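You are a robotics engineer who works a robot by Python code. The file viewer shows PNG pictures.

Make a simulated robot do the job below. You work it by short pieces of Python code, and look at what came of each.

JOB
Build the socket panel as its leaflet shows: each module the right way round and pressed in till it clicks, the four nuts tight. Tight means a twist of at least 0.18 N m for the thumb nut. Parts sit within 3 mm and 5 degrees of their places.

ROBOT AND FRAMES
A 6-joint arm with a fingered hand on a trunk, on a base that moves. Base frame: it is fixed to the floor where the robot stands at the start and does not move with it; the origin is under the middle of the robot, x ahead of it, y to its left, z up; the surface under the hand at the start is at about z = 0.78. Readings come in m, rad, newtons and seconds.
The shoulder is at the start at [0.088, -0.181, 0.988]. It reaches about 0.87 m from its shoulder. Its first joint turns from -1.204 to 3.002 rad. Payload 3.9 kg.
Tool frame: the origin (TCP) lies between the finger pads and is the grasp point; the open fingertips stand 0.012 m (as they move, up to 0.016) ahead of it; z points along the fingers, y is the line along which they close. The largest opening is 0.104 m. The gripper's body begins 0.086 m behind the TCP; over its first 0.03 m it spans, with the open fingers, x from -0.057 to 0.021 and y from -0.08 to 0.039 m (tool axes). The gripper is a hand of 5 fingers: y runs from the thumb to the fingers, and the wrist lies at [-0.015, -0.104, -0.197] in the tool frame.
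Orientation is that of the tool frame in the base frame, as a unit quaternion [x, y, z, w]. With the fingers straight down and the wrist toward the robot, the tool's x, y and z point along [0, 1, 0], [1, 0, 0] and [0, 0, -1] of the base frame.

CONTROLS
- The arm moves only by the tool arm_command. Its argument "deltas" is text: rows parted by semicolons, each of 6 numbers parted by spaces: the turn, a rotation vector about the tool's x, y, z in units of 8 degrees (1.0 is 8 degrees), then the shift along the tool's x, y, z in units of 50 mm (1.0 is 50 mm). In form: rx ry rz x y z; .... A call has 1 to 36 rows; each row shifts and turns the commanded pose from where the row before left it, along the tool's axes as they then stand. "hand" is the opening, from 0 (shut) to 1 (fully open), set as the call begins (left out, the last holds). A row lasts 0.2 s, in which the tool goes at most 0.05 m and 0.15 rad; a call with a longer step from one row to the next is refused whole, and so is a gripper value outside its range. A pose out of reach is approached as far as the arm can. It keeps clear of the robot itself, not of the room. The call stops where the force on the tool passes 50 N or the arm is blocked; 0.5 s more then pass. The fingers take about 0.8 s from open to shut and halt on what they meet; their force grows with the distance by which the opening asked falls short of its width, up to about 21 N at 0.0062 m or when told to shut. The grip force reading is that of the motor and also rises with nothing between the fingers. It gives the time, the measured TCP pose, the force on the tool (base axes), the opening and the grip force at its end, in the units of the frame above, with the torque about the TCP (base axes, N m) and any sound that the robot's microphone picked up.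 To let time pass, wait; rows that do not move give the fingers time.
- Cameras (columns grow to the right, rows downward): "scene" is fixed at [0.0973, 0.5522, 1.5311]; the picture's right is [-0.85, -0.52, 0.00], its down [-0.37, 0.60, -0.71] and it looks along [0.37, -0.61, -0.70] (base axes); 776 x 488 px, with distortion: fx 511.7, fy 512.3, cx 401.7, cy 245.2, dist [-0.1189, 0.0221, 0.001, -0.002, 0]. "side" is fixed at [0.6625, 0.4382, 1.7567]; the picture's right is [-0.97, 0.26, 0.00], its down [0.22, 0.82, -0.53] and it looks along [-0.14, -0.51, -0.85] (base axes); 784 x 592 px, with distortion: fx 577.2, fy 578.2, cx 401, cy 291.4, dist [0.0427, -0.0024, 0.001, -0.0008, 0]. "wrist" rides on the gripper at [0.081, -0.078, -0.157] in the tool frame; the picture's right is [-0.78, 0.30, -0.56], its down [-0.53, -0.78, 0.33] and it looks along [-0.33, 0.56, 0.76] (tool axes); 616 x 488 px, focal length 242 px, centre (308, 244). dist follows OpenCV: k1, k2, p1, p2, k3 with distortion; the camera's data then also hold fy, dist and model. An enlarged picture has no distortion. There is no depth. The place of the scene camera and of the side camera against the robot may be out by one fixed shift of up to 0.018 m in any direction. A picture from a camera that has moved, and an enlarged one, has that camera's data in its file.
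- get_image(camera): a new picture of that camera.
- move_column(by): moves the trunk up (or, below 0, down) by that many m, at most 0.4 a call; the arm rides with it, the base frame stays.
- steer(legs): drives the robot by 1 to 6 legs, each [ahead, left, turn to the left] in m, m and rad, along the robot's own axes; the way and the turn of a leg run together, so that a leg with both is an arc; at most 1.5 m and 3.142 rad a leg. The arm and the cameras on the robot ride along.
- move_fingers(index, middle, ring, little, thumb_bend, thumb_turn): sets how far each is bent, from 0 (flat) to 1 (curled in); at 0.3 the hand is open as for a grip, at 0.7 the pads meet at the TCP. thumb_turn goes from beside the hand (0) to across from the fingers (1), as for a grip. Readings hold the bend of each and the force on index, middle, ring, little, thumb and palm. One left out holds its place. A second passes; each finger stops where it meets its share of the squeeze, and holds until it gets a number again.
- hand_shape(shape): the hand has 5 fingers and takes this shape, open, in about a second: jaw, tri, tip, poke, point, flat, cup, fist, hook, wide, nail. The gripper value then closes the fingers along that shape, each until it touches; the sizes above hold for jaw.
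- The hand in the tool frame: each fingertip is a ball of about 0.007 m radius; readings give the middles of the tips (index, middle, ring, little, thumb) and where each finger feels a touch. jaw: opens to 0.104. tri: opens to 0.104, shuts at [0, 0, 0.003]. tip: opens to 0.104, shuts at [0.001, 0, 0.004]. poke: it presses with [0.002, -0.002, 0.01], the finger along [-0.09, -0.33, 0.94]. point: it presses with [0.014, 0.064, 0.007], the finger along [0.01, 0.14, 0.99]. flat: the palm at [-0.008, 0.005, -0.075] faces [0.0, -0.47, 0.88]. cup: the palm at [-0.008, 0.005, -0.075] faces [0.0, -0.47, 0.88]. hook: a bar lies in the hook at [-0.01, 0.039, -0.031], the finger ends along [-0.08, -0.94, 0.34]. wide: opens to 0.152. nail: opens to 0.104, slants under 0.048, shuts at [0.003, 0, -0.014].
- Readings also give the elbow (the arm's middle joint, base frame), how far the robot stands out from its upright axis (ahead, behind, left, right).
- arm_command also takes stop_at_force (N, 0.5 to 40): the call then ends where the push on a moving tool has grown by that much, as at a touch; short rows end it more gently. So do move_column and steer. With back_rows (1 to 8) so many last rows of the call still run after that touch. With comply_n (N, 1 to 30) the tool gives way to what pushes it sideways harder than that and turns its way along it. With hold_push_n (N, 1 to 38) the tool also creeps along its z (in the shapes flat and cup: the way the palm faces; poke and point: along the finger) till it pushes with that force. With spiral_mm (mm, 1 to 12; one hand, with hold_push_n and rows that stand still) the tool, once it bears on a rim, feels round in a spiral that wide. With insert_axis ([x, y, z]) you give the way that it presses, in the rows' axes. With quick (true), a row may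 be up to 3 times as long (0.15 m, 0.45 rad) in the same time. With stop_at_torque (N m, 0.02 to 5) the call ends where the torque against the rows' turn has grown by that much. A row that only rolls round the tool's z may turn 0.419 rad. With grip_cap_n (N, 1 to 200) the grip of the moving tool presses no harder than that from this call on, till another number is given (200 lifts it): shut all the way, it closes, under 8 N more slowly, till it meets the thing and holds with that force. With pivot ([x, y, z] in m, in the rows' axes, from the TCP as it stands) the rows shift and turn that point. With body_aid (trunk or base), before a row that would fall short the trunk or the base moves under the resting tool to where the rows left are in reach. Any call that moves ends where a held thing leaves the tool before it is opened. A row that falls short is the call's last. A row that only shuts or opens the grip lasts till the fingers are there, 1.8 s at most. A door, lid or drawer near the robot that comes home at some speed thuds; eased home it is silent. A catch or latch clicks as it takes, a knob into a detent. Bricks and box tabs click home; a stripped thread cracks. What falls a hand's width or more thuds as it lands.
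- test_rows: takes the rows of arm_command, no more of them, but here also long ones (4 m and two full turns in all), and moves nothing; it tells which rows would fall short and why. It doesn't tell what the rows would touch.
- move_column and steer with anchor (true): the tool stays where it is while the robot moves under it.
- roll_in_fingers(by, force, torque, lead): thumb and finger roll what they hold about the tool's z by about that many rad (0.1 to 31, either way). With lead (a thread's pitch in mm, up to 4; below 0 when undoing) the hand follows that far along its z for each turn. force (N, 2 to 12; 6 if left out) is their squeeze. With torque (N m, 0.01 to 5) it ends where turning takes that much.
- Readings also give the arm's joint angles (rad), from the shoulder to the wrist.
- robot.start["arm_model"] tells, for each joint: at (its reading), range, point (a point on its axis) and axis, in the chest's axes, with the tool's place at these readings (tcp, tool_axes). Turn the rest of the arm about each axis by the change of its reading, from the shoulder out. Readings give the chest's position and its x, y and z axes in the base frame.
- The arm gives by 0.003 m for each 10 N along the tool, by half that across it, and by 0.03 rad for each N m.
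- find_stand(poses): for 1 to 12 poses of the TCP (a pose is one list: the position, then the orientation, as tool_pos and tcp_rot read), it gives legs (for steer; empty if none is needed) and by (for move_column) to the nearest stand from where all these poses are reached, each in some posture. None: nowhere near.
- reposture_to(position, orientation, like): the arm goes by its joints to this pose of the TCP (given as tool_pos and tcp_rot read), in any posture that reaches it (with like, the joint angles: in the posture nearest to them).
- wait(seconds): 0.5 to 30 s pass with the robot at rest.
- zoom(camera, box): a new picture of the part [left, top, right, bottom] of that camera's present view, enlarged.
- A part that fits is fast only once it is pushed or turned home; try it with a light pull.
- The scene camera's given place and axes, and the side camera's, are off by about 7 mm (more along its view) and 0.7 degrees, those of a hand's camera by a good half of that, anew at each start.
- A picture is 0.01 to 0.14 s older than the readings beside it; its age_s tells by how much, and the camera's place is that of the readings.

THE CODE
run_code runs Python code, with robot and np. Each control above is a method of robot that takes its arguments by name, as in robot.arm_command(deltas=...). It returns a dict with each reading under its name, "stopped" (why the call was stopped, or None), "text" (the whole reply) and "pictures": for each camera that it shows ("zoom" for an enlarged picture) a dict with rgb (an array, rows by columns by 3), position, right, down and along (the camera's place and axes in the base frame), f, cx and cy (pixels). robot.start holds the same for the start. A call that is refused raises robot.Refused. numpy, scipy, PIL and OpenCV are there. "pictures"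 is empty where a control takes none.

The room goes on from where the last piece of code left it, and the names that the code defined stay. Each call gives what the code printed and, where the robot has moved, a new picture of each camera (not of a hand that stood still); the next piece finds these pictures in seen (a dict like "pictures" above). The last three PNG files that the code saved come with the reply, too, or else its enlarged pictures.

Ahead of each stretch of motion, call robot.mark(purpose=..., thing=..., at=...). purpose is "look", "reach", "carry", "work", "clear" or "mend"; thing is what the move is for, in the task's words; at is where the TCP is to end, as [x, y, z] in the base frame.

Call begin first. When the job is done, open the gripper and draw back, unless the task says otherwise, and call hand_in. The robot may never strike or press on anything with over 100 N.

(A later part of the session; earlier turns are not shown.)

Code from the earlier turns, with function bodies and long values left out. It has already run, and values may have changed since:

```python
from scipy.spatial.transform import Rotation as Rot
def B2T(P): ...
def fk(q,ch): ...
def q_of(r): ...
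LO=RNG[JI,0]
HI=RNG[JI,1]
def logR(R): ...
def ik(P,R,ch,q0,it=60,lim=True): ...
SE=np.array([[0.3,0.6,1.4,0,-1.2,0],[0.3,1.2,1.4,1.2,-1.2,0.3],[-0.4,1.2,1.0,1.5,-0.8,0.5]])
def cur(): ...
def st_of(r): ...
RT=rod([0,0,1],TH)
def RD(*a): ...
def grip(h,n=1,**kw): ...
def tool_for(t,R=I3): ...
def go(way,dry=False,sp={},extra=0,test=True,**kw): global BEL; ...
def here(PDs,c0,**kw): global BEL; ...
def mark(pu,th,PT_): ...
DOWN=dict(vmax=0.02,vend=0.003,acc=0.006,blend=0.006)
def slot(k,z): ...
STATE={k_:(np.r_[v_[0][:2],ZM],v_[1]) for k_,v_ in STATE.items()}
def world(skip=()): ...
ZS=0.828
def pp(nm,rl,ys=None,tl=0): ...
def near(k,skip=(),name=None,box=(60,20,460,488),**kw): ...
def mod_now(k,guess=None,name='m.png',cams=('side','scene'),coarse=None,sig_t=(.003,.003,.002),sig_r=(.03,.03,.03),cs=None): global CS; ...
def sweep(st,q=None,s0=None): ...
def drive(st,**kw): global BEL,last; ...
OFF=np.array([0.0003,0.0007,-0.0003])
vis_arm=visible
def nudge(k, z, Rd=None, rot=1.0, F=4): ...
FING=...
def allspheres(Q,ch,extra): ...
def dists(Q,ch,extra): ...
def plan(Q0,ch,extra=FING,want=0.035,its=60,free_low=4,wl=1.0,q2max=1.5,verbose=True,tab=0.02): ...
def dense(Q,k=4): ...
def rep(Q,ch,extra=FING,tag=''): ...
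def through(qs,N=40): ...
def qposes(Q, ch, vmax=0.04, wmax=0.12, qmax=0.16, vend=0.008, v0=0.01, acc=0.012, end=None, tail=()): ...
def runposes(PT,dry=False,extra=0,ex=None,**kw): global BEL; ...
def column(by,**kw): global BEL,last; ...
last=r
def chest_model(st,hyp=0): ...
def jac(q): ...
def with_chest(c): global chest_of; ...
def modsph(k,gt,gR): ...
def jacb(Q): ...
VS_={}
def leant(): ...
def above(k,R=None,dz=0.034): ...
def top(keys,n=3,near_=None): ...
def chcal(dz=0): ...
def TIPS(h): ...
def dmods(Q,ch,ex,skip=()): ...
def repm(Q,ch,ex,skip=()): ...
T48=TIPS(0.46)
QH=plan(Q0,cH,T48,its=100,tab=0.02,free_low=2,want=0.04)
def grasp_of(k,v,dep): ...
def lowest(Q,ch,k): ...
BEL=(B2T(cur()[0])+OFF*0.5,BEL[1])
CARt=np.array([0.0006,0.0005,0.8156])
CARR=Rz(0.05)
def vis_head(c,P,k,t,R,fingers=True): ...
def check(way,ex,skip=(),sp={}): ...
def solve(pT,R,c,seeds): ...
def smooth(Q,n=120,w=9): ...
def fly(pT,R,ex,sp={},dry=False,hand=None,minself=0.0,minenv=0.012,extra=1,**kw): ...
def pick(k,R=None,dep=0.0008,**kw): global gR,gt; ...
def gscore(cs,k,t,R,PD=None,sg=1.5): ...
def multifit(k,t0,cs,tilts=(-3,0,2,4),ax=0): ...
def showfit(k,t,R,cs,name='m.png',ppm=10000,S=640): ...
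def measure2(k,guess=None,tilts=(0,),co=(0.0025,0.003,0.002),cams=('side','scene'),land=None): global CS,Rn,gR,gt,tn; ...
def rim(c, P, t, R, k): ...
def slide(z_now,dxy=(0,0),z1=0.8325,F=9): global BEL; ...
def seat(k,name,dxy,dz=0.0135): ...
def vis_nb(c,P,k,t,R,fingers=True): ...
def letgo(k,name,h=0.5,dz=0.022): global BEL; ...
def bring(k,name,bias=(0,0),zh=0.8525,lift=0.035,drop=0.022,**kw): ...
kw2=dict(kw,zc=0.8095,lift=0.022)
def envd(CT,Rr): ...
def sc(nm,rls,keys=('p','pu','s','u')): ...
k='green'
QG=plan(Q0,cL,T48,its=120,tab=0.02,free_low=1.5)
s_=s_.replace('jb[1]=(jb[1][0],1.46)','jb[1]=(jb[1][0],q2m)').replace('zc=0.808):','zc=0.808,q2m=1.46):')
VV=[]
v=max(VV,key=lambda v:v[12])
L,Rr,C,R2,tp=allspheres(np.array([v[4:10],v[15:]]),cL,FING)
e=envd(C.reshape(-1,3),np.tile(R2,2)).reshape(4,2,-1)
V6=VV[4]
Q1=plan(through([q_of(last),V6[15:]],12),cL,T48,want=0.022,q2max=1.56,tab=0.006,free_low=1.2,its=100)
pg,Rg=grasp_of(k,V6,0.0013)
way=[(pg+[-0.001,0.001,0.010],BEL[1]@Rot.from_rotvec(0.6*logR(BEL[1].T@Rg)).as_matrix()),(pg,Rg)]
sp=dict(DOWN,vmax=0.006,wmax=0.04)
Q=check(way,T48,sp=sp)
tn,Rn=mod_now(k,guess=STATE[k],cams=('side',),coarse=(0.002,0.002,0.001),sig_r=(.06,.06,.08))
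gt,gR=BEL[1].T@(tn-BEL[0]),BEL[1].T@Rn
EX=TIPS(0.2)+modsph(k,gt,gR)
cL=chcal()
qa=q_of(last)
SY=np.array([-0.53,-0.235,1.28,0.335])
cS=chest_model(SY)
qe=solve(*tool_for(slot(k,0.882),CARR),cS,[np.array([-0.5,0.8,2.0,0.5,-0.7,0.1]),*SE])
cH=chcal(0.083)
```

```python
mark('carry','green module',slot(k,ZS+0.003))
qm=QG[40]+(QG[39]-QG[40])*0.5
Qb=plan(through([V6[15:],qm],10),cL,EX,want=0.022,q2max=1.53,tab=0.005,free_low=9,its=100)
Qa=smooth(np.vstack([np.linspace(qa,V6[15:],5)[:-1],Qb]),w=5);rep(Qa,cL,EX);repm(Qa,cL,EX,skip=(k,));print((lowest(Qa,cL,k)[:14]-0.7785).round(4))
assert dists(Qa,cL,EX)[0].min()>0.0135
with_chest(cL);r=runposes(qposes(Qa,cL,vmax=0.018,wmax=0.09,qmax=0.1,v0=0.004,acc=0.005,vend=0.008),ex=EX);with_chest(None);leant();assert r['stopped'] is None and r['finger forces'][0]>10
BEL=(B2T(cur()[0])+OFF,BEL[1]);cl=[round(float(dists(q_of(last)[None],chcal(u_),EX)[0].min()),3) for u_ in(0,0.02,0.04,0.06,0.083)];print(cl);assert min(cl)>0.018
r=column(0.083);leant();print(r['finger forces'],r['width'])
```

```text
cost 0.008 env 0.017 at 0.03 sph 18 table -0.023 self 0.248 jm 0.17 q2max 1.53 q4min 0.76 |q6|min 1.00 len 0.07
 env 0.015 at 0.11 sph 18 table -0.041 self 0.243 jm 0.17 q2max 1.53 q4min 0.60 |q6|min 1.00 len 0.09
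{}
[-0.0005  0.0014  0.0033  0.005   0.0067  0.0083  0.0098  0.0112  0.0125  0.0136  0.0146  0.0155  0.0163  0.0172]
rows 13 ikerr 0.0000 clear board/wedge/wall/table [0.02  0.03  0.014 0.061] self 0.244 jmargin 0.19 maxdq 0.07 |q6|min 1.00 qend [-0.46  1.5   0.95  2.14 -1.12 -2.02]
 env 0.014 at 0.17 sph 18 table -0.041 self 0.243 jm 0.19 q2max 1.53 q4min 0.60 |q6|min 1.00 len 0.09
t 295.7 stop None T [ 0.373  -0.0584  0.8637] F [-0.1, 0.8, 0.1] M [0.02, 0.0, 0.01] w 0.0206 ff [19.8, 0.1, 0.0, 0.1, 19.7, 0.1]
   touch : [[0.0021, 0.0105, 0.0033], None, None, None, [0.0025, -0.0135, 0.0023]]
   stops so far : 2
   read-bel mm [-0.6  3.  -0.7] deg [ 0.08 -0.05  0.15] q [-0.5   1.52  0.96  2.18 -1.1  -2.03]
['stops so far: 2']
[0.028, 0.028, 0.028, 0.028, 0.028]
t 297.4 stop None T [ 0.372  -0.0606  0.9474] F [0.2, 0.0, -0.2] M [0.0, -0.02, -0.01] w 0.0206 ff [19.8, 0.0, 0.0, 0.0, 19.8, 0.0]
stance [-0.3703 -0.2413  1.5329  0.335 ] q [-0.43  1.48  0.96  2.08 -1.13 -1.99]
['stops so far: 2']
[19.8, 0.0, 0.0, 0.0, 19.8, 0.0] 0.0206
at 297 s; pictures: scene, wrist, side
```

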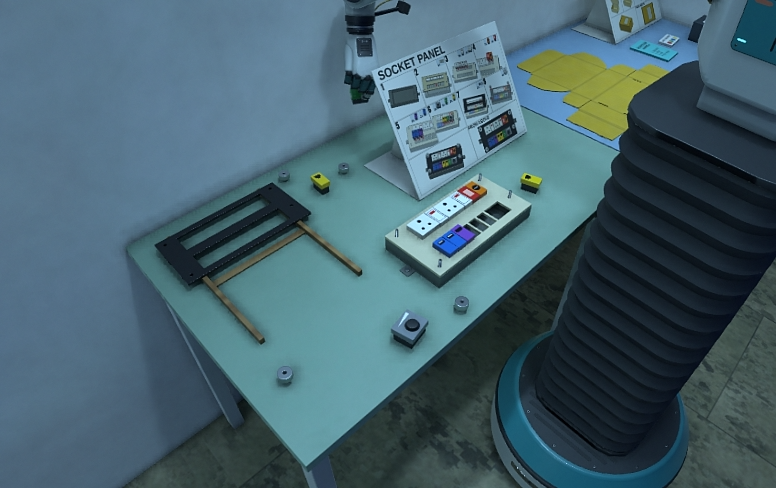

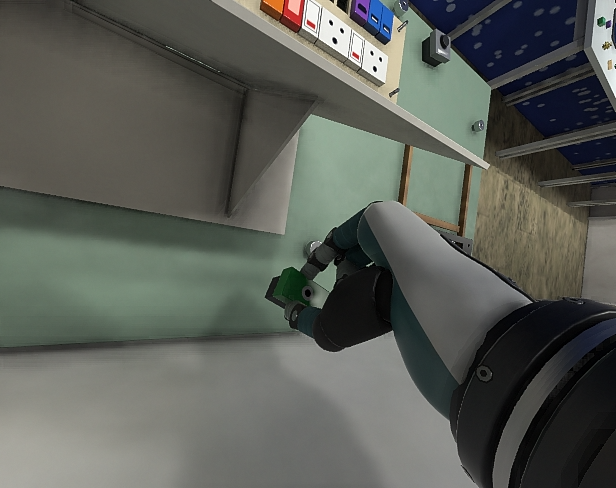

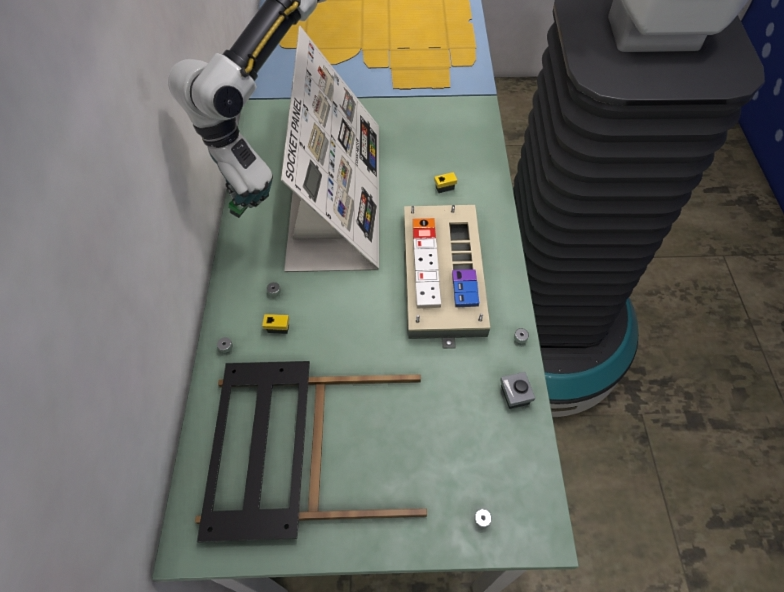

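```python
cH=chcal();p_,R_,_,_=fk(qe,cH);qe2,e=ik(p_+[0,0,0.007],R_,cH,qe);print(e,qe2.round(2),jac(qe2))
Q0=through([q_of(last),QH[34],QH[30],QH[26],QH[22],QH[18],qe2],40)
QO=plan(Q0,cH,EX,free_low=2,tab=0.02,its=120);repm(QO,cH,EX,skip=(k,));print(jacb(QO)[1].min())
assert dists(dense(QO),cH,EX)[0].min()>0.02 and jacb(QO)[0].max()<0
with_chest(cH);r=runposes(qposes(QO,cH,vmax=0.036,vend=0.008),ex=EX);with_chest(None);leant();assert r['stopped'] is None and r['finger forces'][0]>10
assert B2T(cur()[0])[2]>0.876
r=drive(SY);leant();assert r['stopped'] is None
here(world((k,)),CARt,box=(0,20,460,488),sig_r=(.003,)*3,coarse=(0.006,0.006,0.005))
visible=vis_arm;measure2(k,tilts=(0,));visible=vis_nb
```

```text
1.6839345297619513e-05 [-0.67  1.09  2.02  0.46 -0.56  0.48] (np.float64(-0.698427602747104), np.float64(0.033720694864162855))
cost 0.104 env 0.029 at 0.00 sph 18 table 0.013 self 0.223 jm 0.48 q2max 1.48 q4min 0.96 |q6|min 0.56 len 0.41
{'sockA': (0.02, 0.99), 'sw1': (0.024, 0.99)}
0.015691975915296894
rows 19 ikerr 0.0000 clear board/wedge/wall/table [0.032 0.057 0.03  0.13 ] self 0.223 jmargin 0.48 maxdq 0.16 |q6|min 0.56 qend [-0.67  1.09  2.02  0.46 -0.56  0.48]
 env 0.029 at 0.00 sph 18 table 0.013 self 0.223 jm 0.48 q2max 1.48 q4min 0.96 |q6|min 0.56 len 0.41
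t 302.2 stop None T [0.0544 0.0714 0.8881] F [0.0, -0.1, -1.2] M [-0.01, 0.03, 0.02] w 0.0206 ff [19.6, 0.0, 0.0, 0.0, 19.6, 0.0]
   touch : [[0.0018, 0.0114, 0.0039], None, None, None, [0.002, -0.0145, 0.0019]]
   stops so far : 2
   read-bel mm [-1.1 -0.4  0.5] deg [ 0.   -0.15  0.02] q [-0.68  1.08  2.02  0.45 -0.56  0.48]
['stops so far: 2']
sweep min [0.128 0.17  0.3   0.134 0.024 0.022] tcp path [[0.053, 0.07, 0.891], [0.025, 0.031, 0.891], [-0.007, -0.006, 0.891], [-0.042, -0.04, 0.891]]
t 304.1 stop None T [-0.0434 -0.0406  0.8899] F [0.2, 0.3, 0.0] M [-0.01, -0.05, -0.02] w 0.0206 ff [19.6, 0.1, 0.1, 0.0, 19.5, 0.0]
stance [-0.527  -0.2356  1.2869  0.334 ]
['stops so far: 2']
efit shift mm [ 0.52  1.01 -1.02] turn deg [-0.09 -0.03 -0.07] n [1121] of [1210] med res mm 0.145
tool [-0.0432 -0.0409  0.8887] off mm [ 0.2 -0.3 -1.2] rot vs down [-3.93 -4.22 85.3 ] roff [0.01 0.04 0.11]
efit shift mm [ 0.52  1.01 -1.02] turn deg [-0.09 -0.03 -0.07] n [1124] of [1210] med res mm 0.144
tool [-0.0432 -0.0409  0.8887] off mm [ 0.2 -0.3 -1.2] rot vs down [-3.93 -4.22 85.3 ] roff [0.01 0.04 0.11]
efit shift mm [-1.01 -0.11 -0.56] turn deg [ 0.05  1.19 -4.68] n [140, 156, 131] of [158, 157, 132] med res mm 0.144
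module z 0.8854 off slot mm [-3.81 -2.78] bottom [-4.37 -2.46] deg [ 0.57  1.09 -4.  ] gt [-0.0034 -0.      0.0036]
at 304 s; pictures: scene, wrist, side, m.png
```

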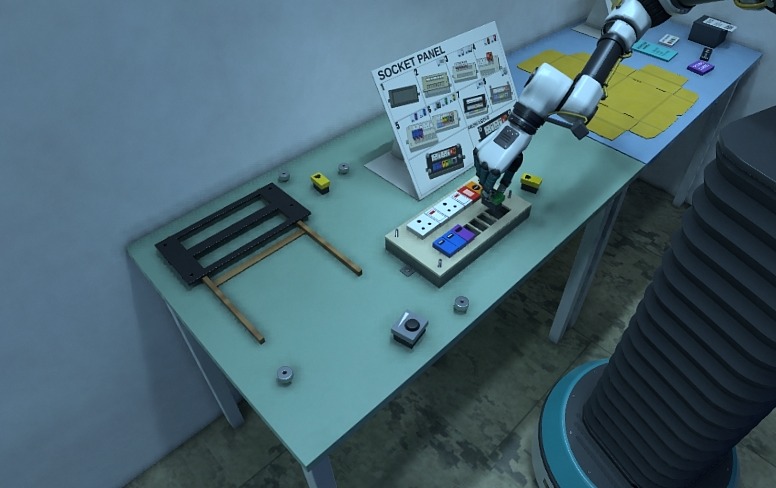

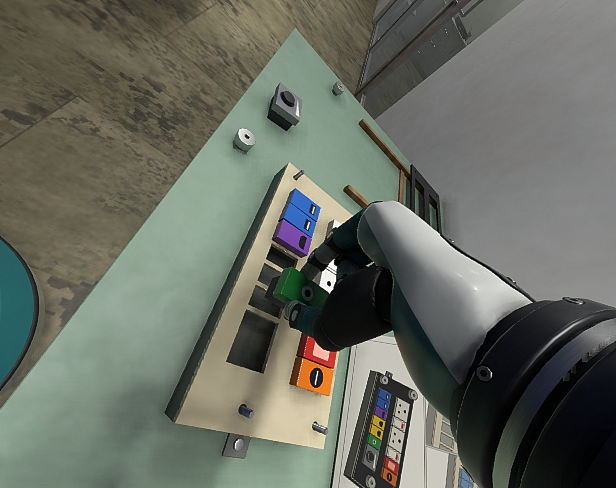

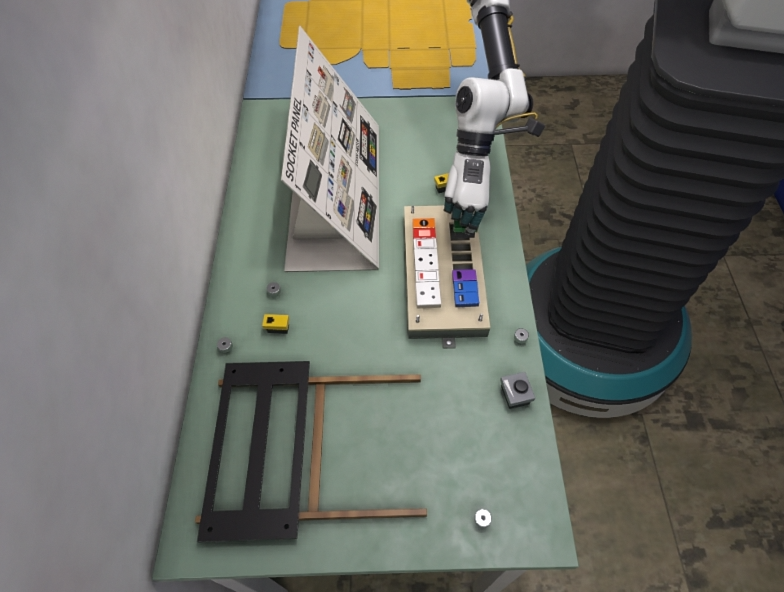

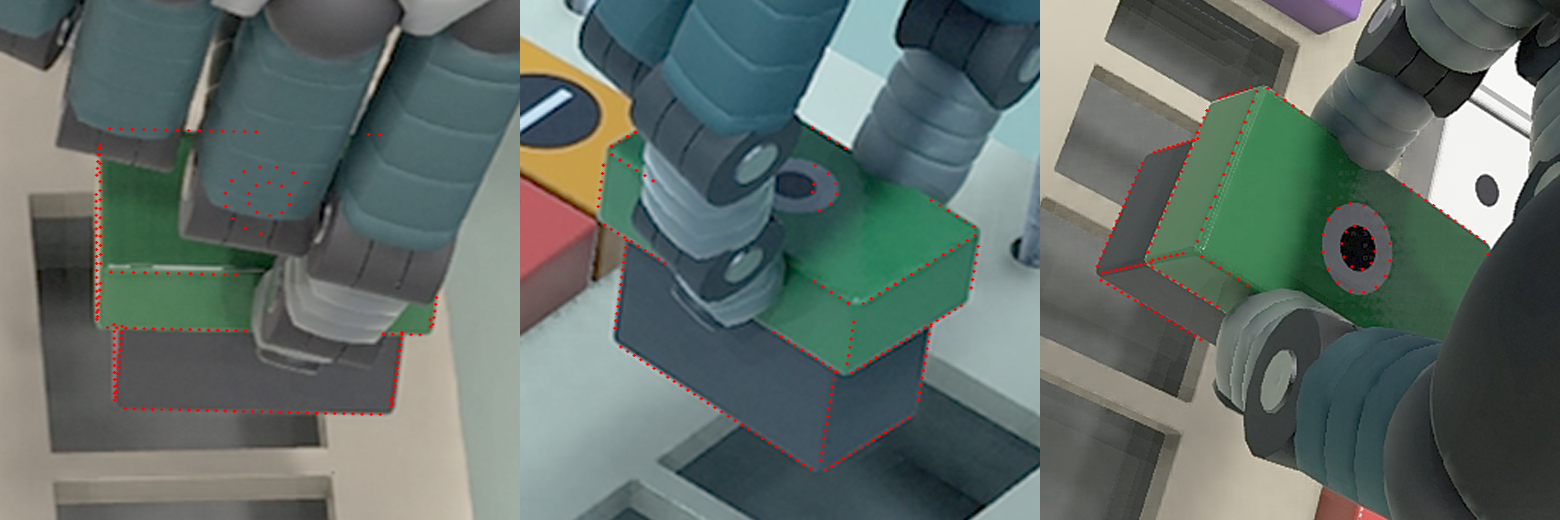

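```python
go([tool_for(slot(k,0.866),CARR),tool_for(slot(k,0.8502),CARR)],sp=dict(vmax=0.012,wmax=0.06,vend=0.003,acc=0.005,blend=0.008),extra=1)
measure2(k)
```

```text
rows 5 ikerr 0.0000 clear board/wedge/wall/table [0.16  0.187 0.456 0.096] self 0.199 jmargin 0.52 maxdq 0.13 |q6|min 0.59 qend [-0.52  0.88  1.92  0.62 -0.64  0.06]
t 305.5 stop None T [-0.0386 -0.0377  0.8537] F [0.1, 0.0, -0.6] M [-0.02, 0.01, 0.01] w 0.0206 ff [19.5, 0.0, 0.0, 0.1, 19.5, 0.0]
   touch : [[0.0017, 0.0105, 0.0035], None, None, None, [0.0022, -0.0145, 0.0023]]
   stops so far : 2
   read-bel mm [ 1.   0.4 -0.9] deg [ 0.    0.09 -0.33]
efit shift mm [1.51 0.51 0.79] turn deg [ 0.03  0.01 -0.06] n [1086] of [1156] med res mm 0.159
tool [-0.0382 -0.0384  0.8531] off mm [ 0.4 -0.7 -0.6] rot vs down [-5.03 -4.89 89.14] roff [ 0.07 -0.07  0.18]
efit shift mm [ 0.04 -0.1  -0.09] turn deg [ 0.23 -0.29  0.4 ] n [97, 111, 104] of [112, 112, 104] med res mm 0.127
module z 0.8498 off slot mm [ 1.3  -0.17] bottom [ 1.44 -0.01] deg [ 0.3  -0.27  0.25] gt [-0.0035 -0.0001  0.0037]
at 305 s; pictures: scene, wrist, side, m.png
```

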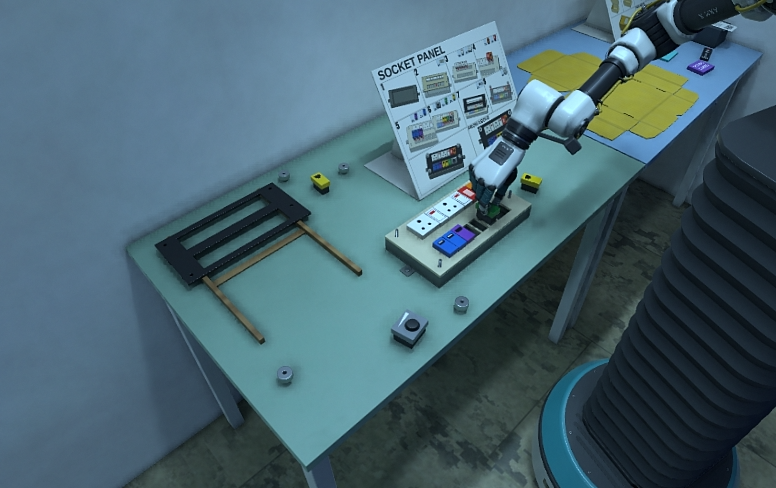

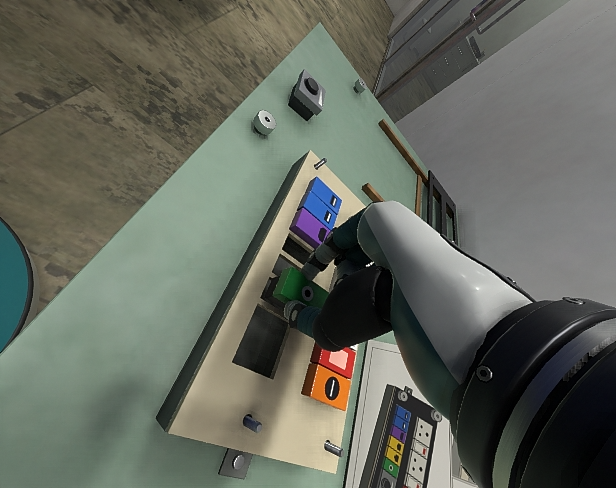

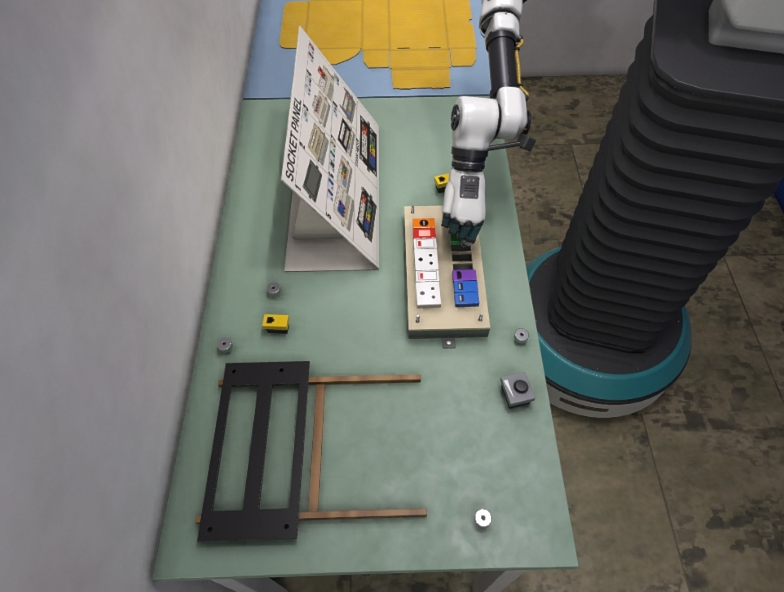

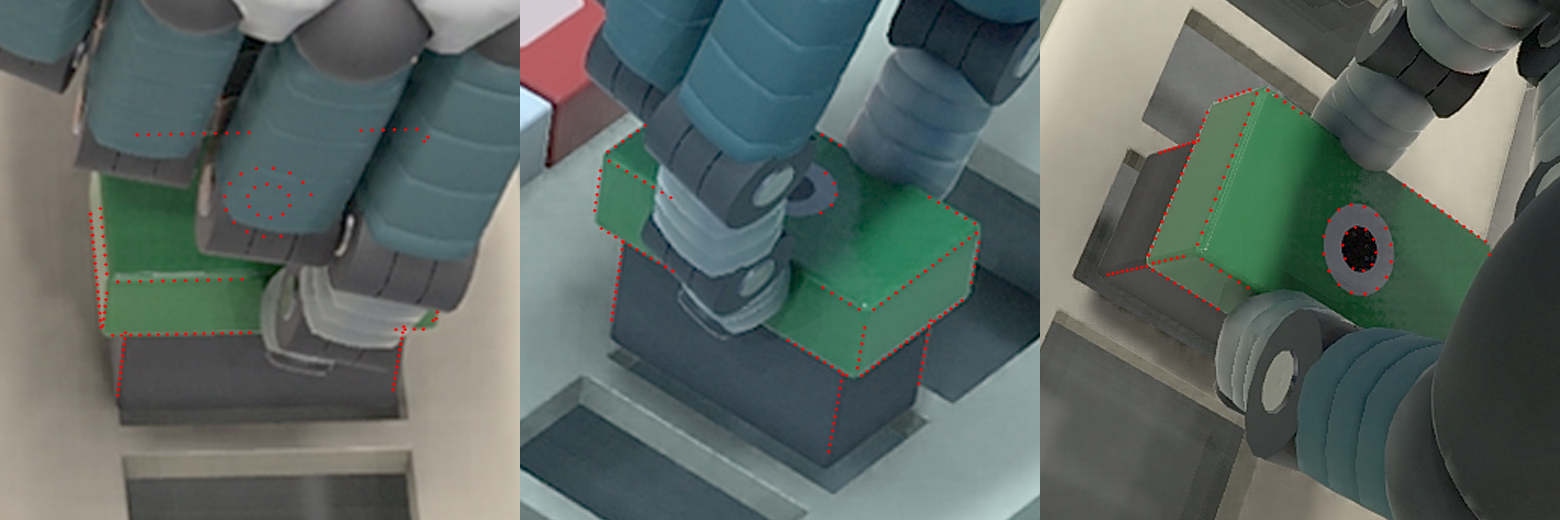

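```python
seat(k,'green module',(-0.0013,0.0001),dz=0.015)
```

```text
t 307.3 stop None T [-0.0403 -0.038   0.8374] F [-1.1, -0.9, 2.7] M [-0.03, 0.02, -0.08] w 0.0207 ff [19.0, 0.1, 0.0, 0.0, 19.9, 0.0]
   touch : [[0.0038, 0.011, 0.004], None, None, None, [0.0015, -0.0151, 0.0024]]
   stops so far : 2
['stops so far: 2']
t 310.1 stop None T [-0.0404 -0.0354  0.8307] F [-0.6, -0.3, 7.7] M [-0.04, 0.03, -0.09] w 0.0204 ff [20.0, 0.0, 0.1, 0.0, 20.4, 0.0]
   touch : [[0.0015, 0.0105, 0.0019], None, None, None, [0.001, -0.0134, 0.0025]]
   heard : snap
   stops so far : 2
['heard: snap', 'stops so far: 2']
efit shift mm [ 0.37 -0.49  0.02] turn deg [-0.08 -0.02  0.  ] n [1071] of [1126] med res mm 0.167
tool [-0.0398 -0.0376  0.8299] off mm [ 0.6 -2.2 -0.8] rot vs down [-5.   -4.88 89.07] roff [0.07 0.18 0.1 ]
efit shift mm [-0.01 -0.26 -0.43] turn deg [-0.11  0.07  0.35] n [68, 73, 85] of [82, 75, 85] med res mm 0.093
module z 0.8278 off slot mm [-0.01 -0.26] bottom [-0.04 -0.32] deg [-0.11  0.07  0.35] gt [-0.0039 -0.001   0.0026]
at 310 s; pictures: scene, wrist, side, m.png
```

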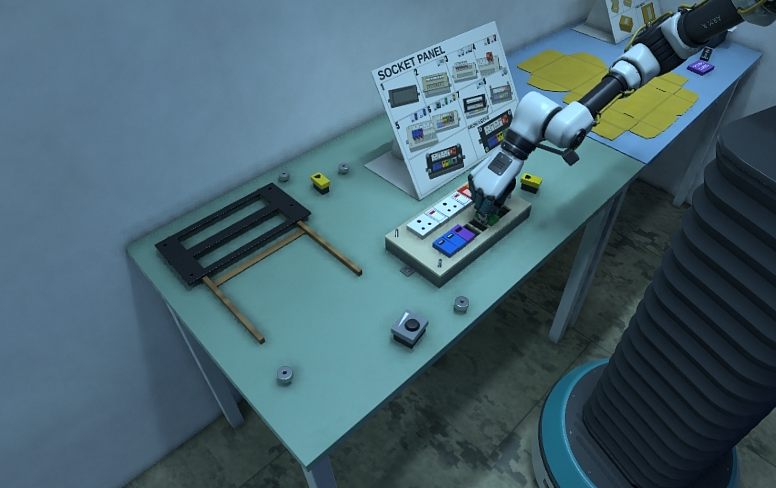

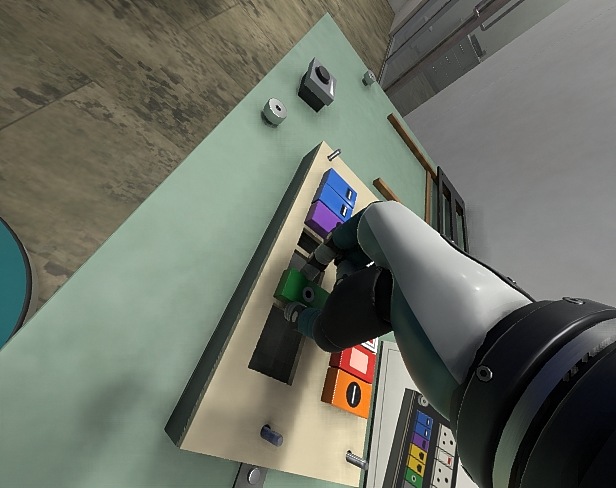

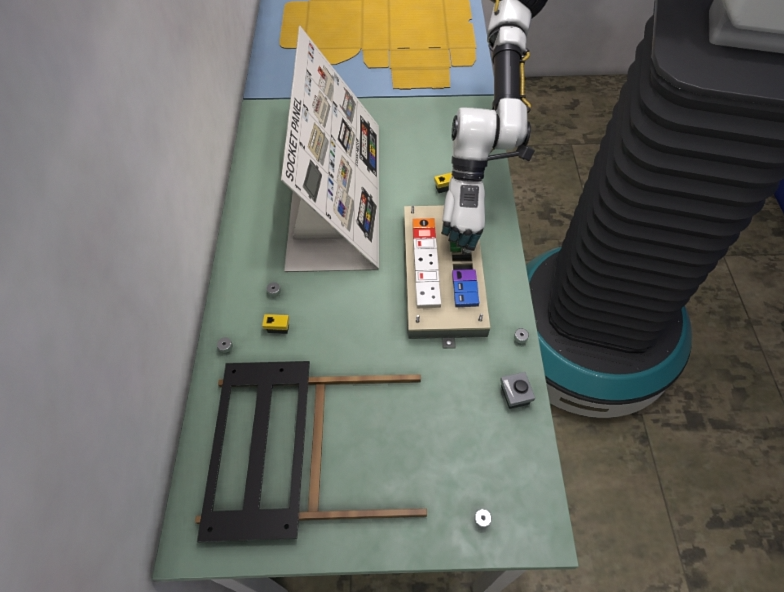

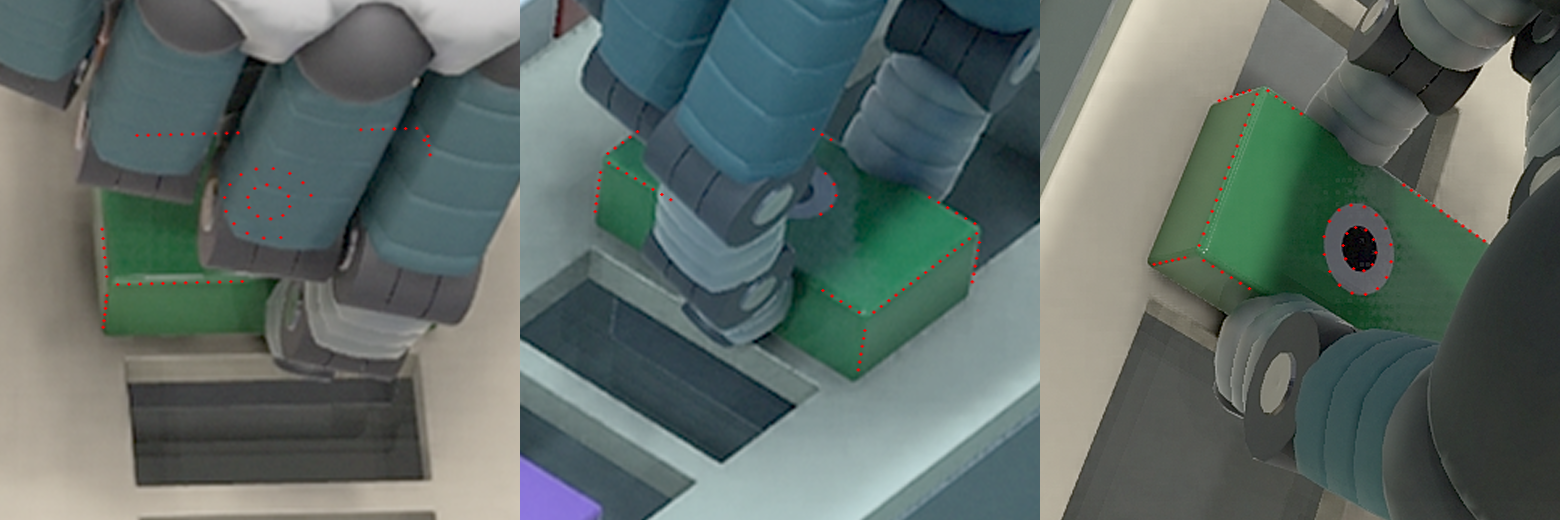

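```python
letgo(k,'green module',h=0.32)
k='yel2';mark('reach','yellow module',STATE[k][0]+[0,0,0.003])
c=chcal()
for rl in(-15,-20,-25):
    o=[]
    for key,(P_,R_) in pp(k,rl).items():
        try: q=solve(np.array(P_),RT.T@R_,c,list(SE));e,t_,sf,tp=dists(q[None],c,TIPS(0.5));o.append('%s env %.3f self %.3f smin %.3f jm %.2f'%(key,e.min(),sf.min(),jac(q)[1],np.minimum(q-LO,HI-q).min()))
        except AssertionError: o.append(key+' none')
    print(rl,o)
Rb=STATE[k][1]@RD(0,0,-20);pa,Ra=above(k,Rb)
fly(pa,Ra,TIPS(0.6),hand=0.6,lift=0.012,drop=0.015)
near(k,name='w.png',box=(0,70,460,488))
```

```text
t 312.9 stop None T [-0.0394 -0.0382  0.8498] F [-0.5, 0.6, -0.5] M [-0.01, -0.03, 0.0] w 0.0353 ff [0.0, 0.0, 0.0, 0.0, 0.0, 0.0]
   stops so far : 2
-15 ['p env 0.102 self 0.163 smin 0.079 jm 0.37', 'pu env 0.114 self 0.178 smin 0.047 jm 0.25', 's env 0.123 self 0.041 smin 0.122 jm 0.43', 'u env 0.136 self 0.046 smin 0.121 jm 0.33']
-20 ['p env 0.102 self 0.151 smin 0.086 jm 0.44', 'pu env 0.114 self 0.164 smin 0.059 jm 0.35', 's env 0.123 self 0.034 smin 0.122 jm 0.39', 'u env 0.136 self 0.039 smin 0.123 jm 0.30']
-25 ['p env 0.102 self 0.139 smin 0.092 jm 0.51', 'pu env 0.114 self 0.156 smin 0.069 jm 0.44', 's env 0.123 self 0.029 smin 0.118 jm 0.36', 'u env 0.137 self 0.033 smin 0.123 jm 0.27']
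 env 0.107 at 1.00 sph 43 table -0.002 self 0.164 jm 0.33 q2max 0.99 q4min 1.92 |q6|min 0.64 len 0.22
{'sw2': (0.038, 0.36), 'red': (0.032, 0.44), 'orange': (0.029, 0.53), 'purple': (0.02, 0.0), 'yel2': (0.026, 1.0), 'green': (0.021, 0.0)}
smin 0.035
rows 14 ikerr 0.0000 clear board/wedge/wall/table [0.136 0.163 0.43  0.085] self 0.164 jmargin 0.33 maxdq 0.16 |q6|min 0.63 qend [-0.78  0.71  2.01 -0.2  -1.37  1.44]
 env 0.107 at 0.98 sph 43 table -0.002 self 0.164 jm 0.33 q2max 1.00 q4min 1.92 |q6|min 0.63 len 0.22
t 316.9 stop None T [-0.0192 -0.2263  0.8462] F [-0.6, -0.2, 0.2] M [0.03, 0.04, -0.02] w 0.061 ff [0.1, 0.0, 0.1, 0.0, 0.1, 0.0]
   stops so far : 2
   read-bel mm [-0.   1.4  0.9] deg [-0.23 -0.23  0.19] q [-0.77  0.7   2.01 -0.21 -1.38  1.42]
['stops so far: 2']
efit shift mm [ 0.7  -0.68 -0.35] turn deg [ 0.25 -0.39  0.04] n [724] of [740] med res mm 0.091
tool [-0.021  -0.2256  0.8459] off mm [-1.7  0.6 -0.3] rot vs down [-20.26  -2.44  15.97] roff [-0.21  0.54  0.04]
at 317 s; pictures: scene, wrist, side, w.png
```

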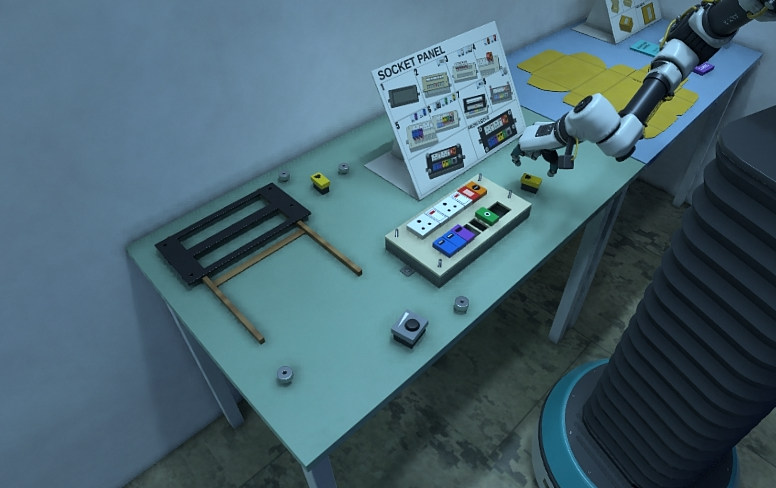

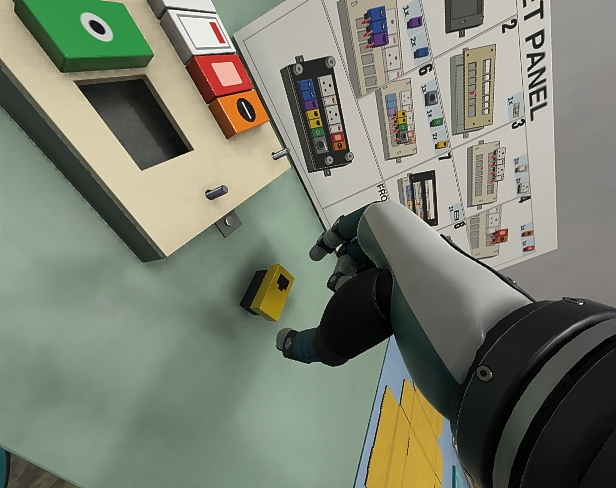

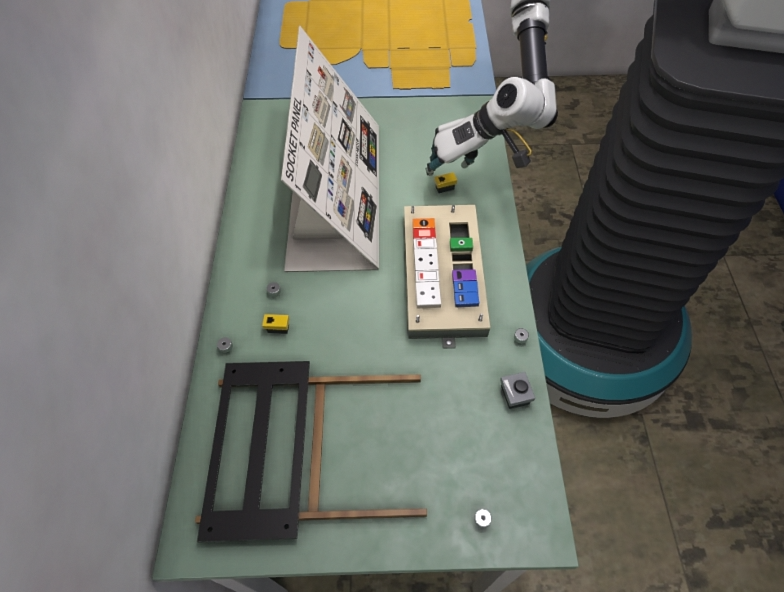

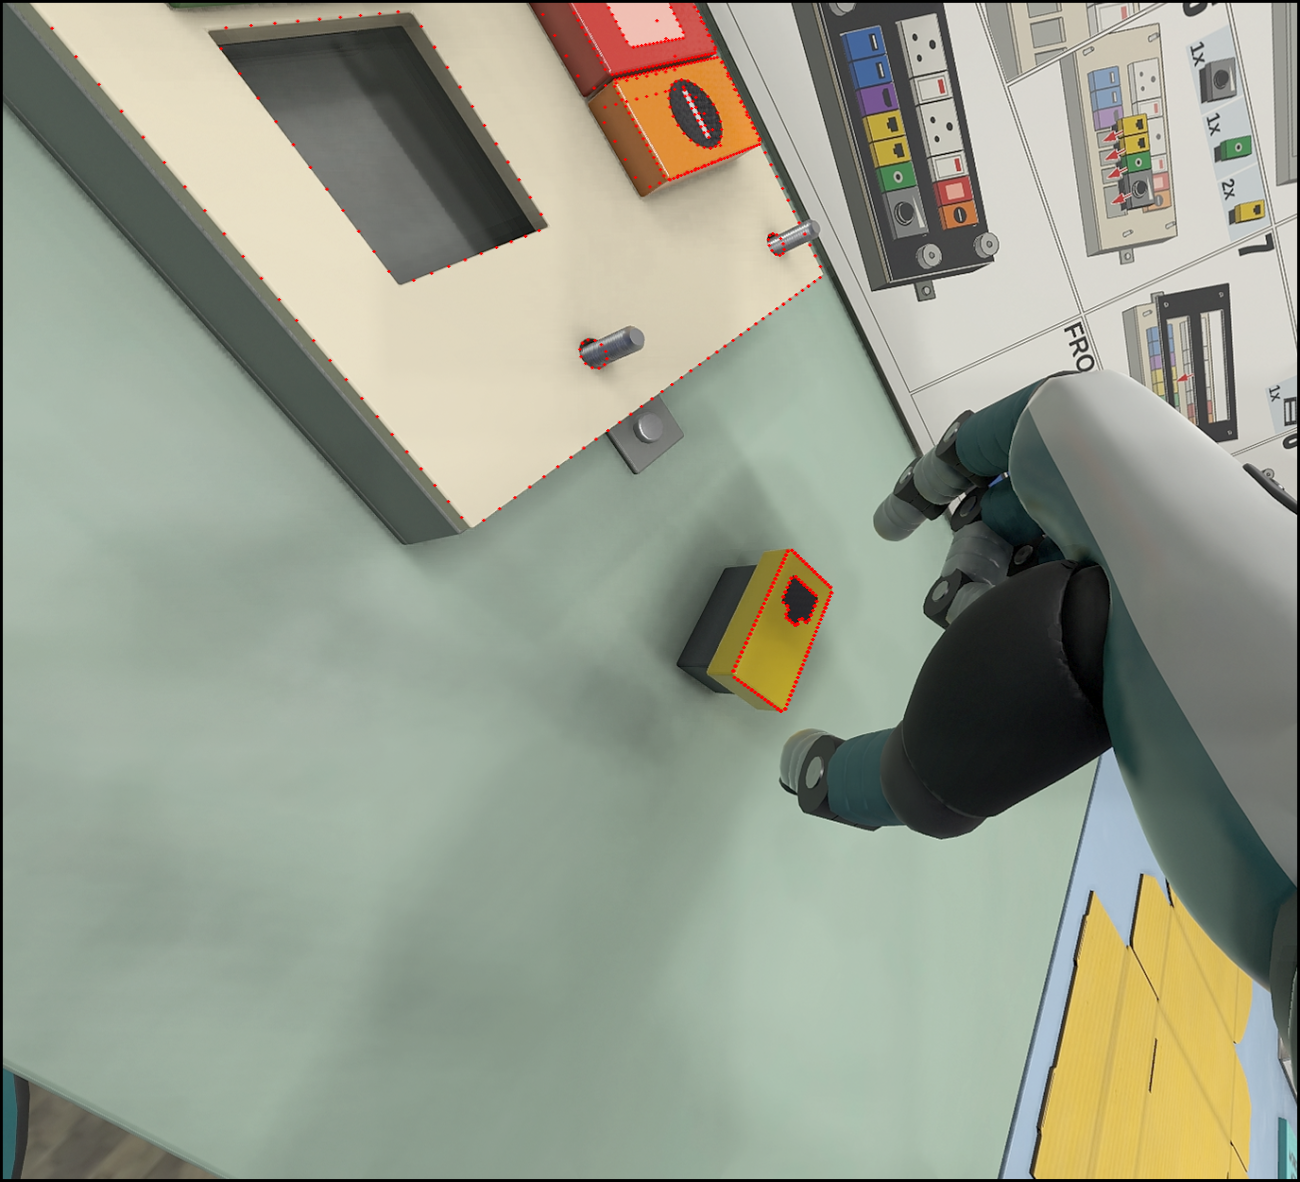

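```python
pick(k,R=Rb,dep=0.0009);bring(k,'yellow module',bias=(0,0.001),lift=0.05,drop=0.028)
```

```text
rows 4 ikerr 0.0000 clear board/wedge/wall/table [0.121 0.159 0.434 0.054] self 0.151 jmargin 0.41 maxdq 0.04 |q6|min 1.28 qend [-0.7   0.59  1.88 -0.27 -1.28  1.36]
t 318.1 stop None T [-0.0174 -0.2296  0.8137] F [-0.5, 0.1, 0.3] M [0.0, 0.0, -0.01] w 0.061 ff [0.1, 0.1, 0.0, 0.1, 0.1, 0.1]
   stops so far : 2
   read-bel mm [-0.2 -0.3  0.4] deg [ 0.09 -0.47 -0.17]
t 319.9 stop None T [-0.0175 -0.2296  0.8137] F [-0.3, 0.0, 0.3] M [-0.01, 0.01, 0.04] w 0.0365 ff [20.4, 0.0, 0.0, 0.0, 20.6, 0.0]
   mean force : [0.15, -0.06, 0.01]
   touch : [[-0.0007, 0.0218, 0.0044], None, None, None, [0.0001, -0.0236, 0.0029]]
   stops so far : 2
   tips [[-0.0011, 0.0248, 0.0048], [-0.0076, -0.0053, -0.0536], [0.0, -0.0281, 0.0032]] gripF 20.7
 env 0.107 at 0.00 sph 43 table -0.041 self 0.040 jm 0.24 q2max 0.82 q4min 1.49 |q6|min 1.29 len 0.31
{'sockB': (0.018, 1.0), 'sw2': (0.021, 1.0), 'red': (0.038, 0.66), 'orange': (0.036, 0.58), 'purple': (0.026, 1.0), 'green': (0.002, 1.0)}
smin 0.047
rows 12 ikerr 0.0000 clear board/wedge/wall/table [0.127 0.165 0.433 0.068] self 0.040 jmargin 0.25 maxdq 0.17 |q6|min 1.32 qend [ 0.12  0.18  1.49 -0.54 -1.68  1.1 ]
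 env 0.107 at 0.00 sph 43 table -0.041 self 0.040 jm 0.25 q2max 0.78 q4min 1.49 |q6|min 1.29 len 0.30
t 323.5 stop None T [-0.034  -0.0099  0.8546] F [0.1, 0.3, -0.5] M [0.0, -0.01, 0.03] w 0.036 ff [20.9, 0.1, 0.0, 0.0, 20.9, 0.0]
   touch : [[-0.0011, 0.022, 0.0034], None, None, None, [-0.0013, -0.0224, 0.0035]]
   stops so far : 2
   read-bel mm [-0.1  0.9 -0.7] deg [ 0.44 -0.32 -0.06] q [ 0.11  0.18  1.5  -0.55 -1.67  1.11]
['stops so far: 2']
efit shift mm [ 0.28 -1.62  0.42] turn deg [-0.03  0.13 -0.01] n [1372] of [1540] med res mm 0.142
tool [-0.0348 -0.0091  0.8542] off mm [-0.8  0.8 -0.4] rot vs down [-19.4   -0.32   0.07] roff [0.15 0.02 0.22]
efit shift mm [ 0.01 -0.36  0.03] turn deg [-0.91 -0.05  0.41] n [108, 17, 140] of [109, 17, 140] med res mm 0.121
module z 0.8518 off slot mm [0.89 1.76] bottom [1.08 1.59] deg [-0.31 -0.34  0.57] gt [-0.0007  0.      0.0028]
at 324 s; pictures: scene, wrist, side, m.png
```

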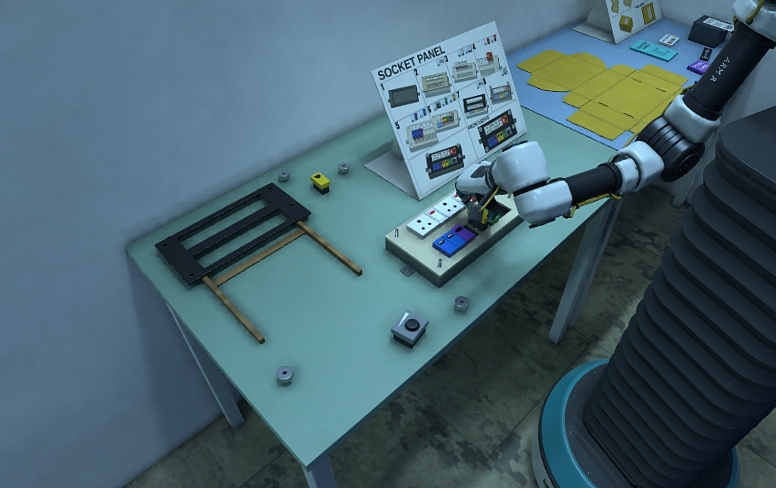

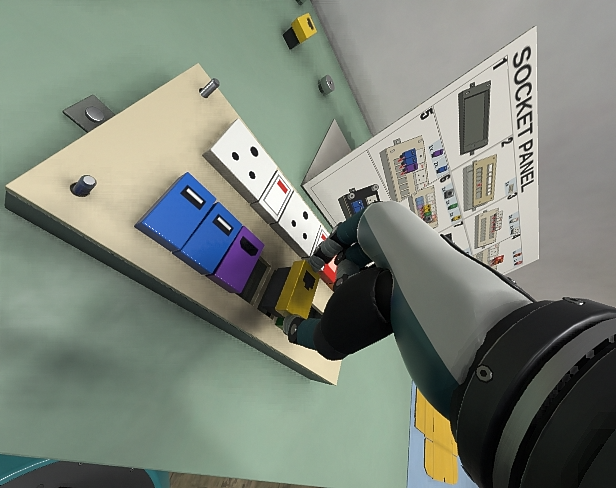

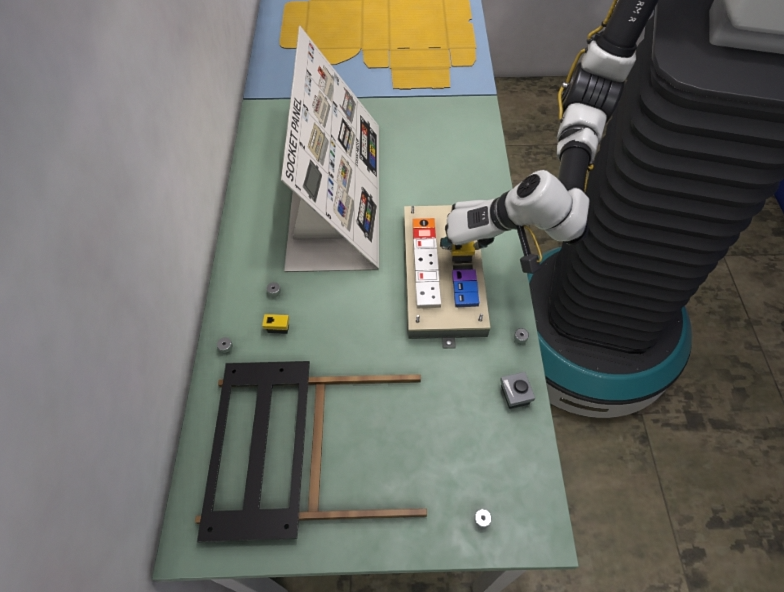

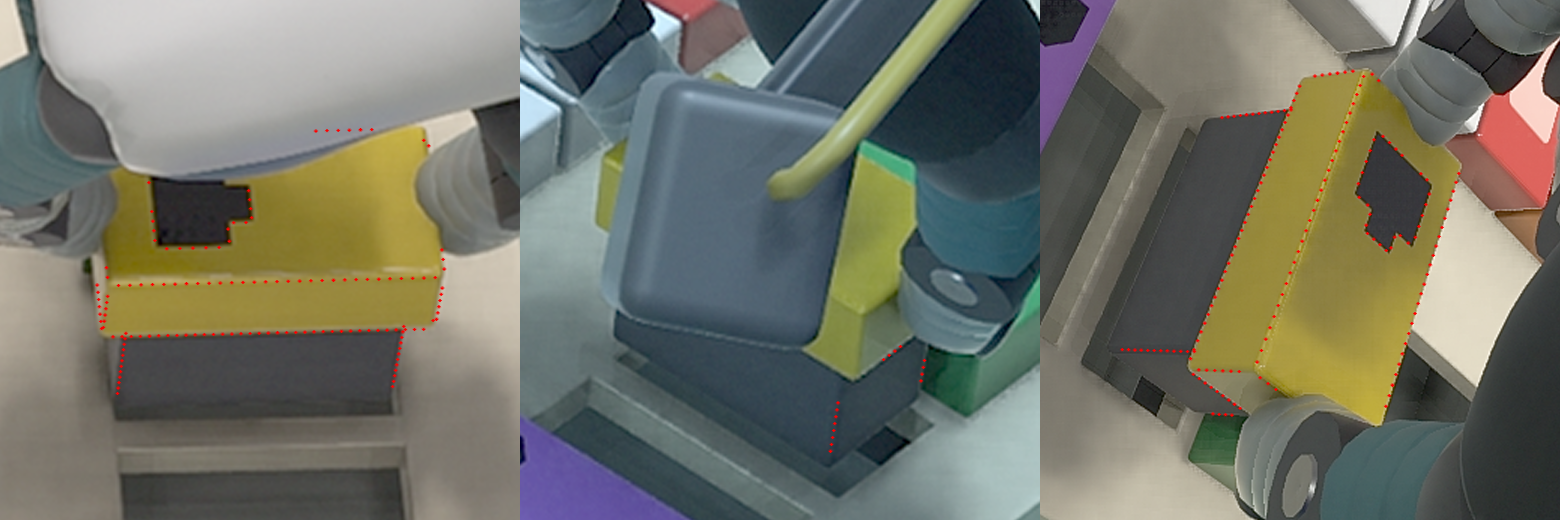

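```python
nudge(k,0.8495,F=5);measure2(k)
```

```text
rows 1 ikerr 0.0000 clear board/wedge/wall/table [0.15  0.179 0.453 0.093] self 0.041 jmargin 0.34 maxdq 0.00 |q6|min 1.66 qend [ 0.11  0.18  1.49 -0.53 -1.66  1.12]
t 324.2 stop None T [-0.0353 -0.0137  0.8538] F [-0.4, 0.7, -0.3] M [0.05, 0.0, 0.0] w 0.036 ff [20.9, 0.0, 0.1, 0.0, 20.9, 0.1]
   touch : [[-0.001, 0.0221, 0.0041], None, None, None, [-0.001, -0.0221, 0.0027]]
   stops so far : 2
   read-bel mm [-0.5 -2.1  1.5] deg [-0.34 -0.23  0.07]
efit shift mm [-0.01 -1.35 -0.12] turn deg [-0.09  0.09 -0.07] n [1333] of [1499] med res mm 0.152
tool [-0.0357 -0.0124  0.8525] off mm [-0.5  1.3 -1.3] rot vs down [-19.44  -0.16  -0.4 ] roff [-0.01 -0.04  0.01]
efit shift mm [-0.02  0.21  0.13] turn deg [-0.04  0.17 -0.27] n [104, 21, 137] of [107, 21, 139] med res mm 0.094
module z 0.8501 off slot mm [-0.12 -1.37] bottom [-0.07 -1.58] deg [-0.39 -0.1  -0.18] gt [-0.0005 -0.      0.0026]
at 324 s; pictures: scene, wrist, side, m.png
```

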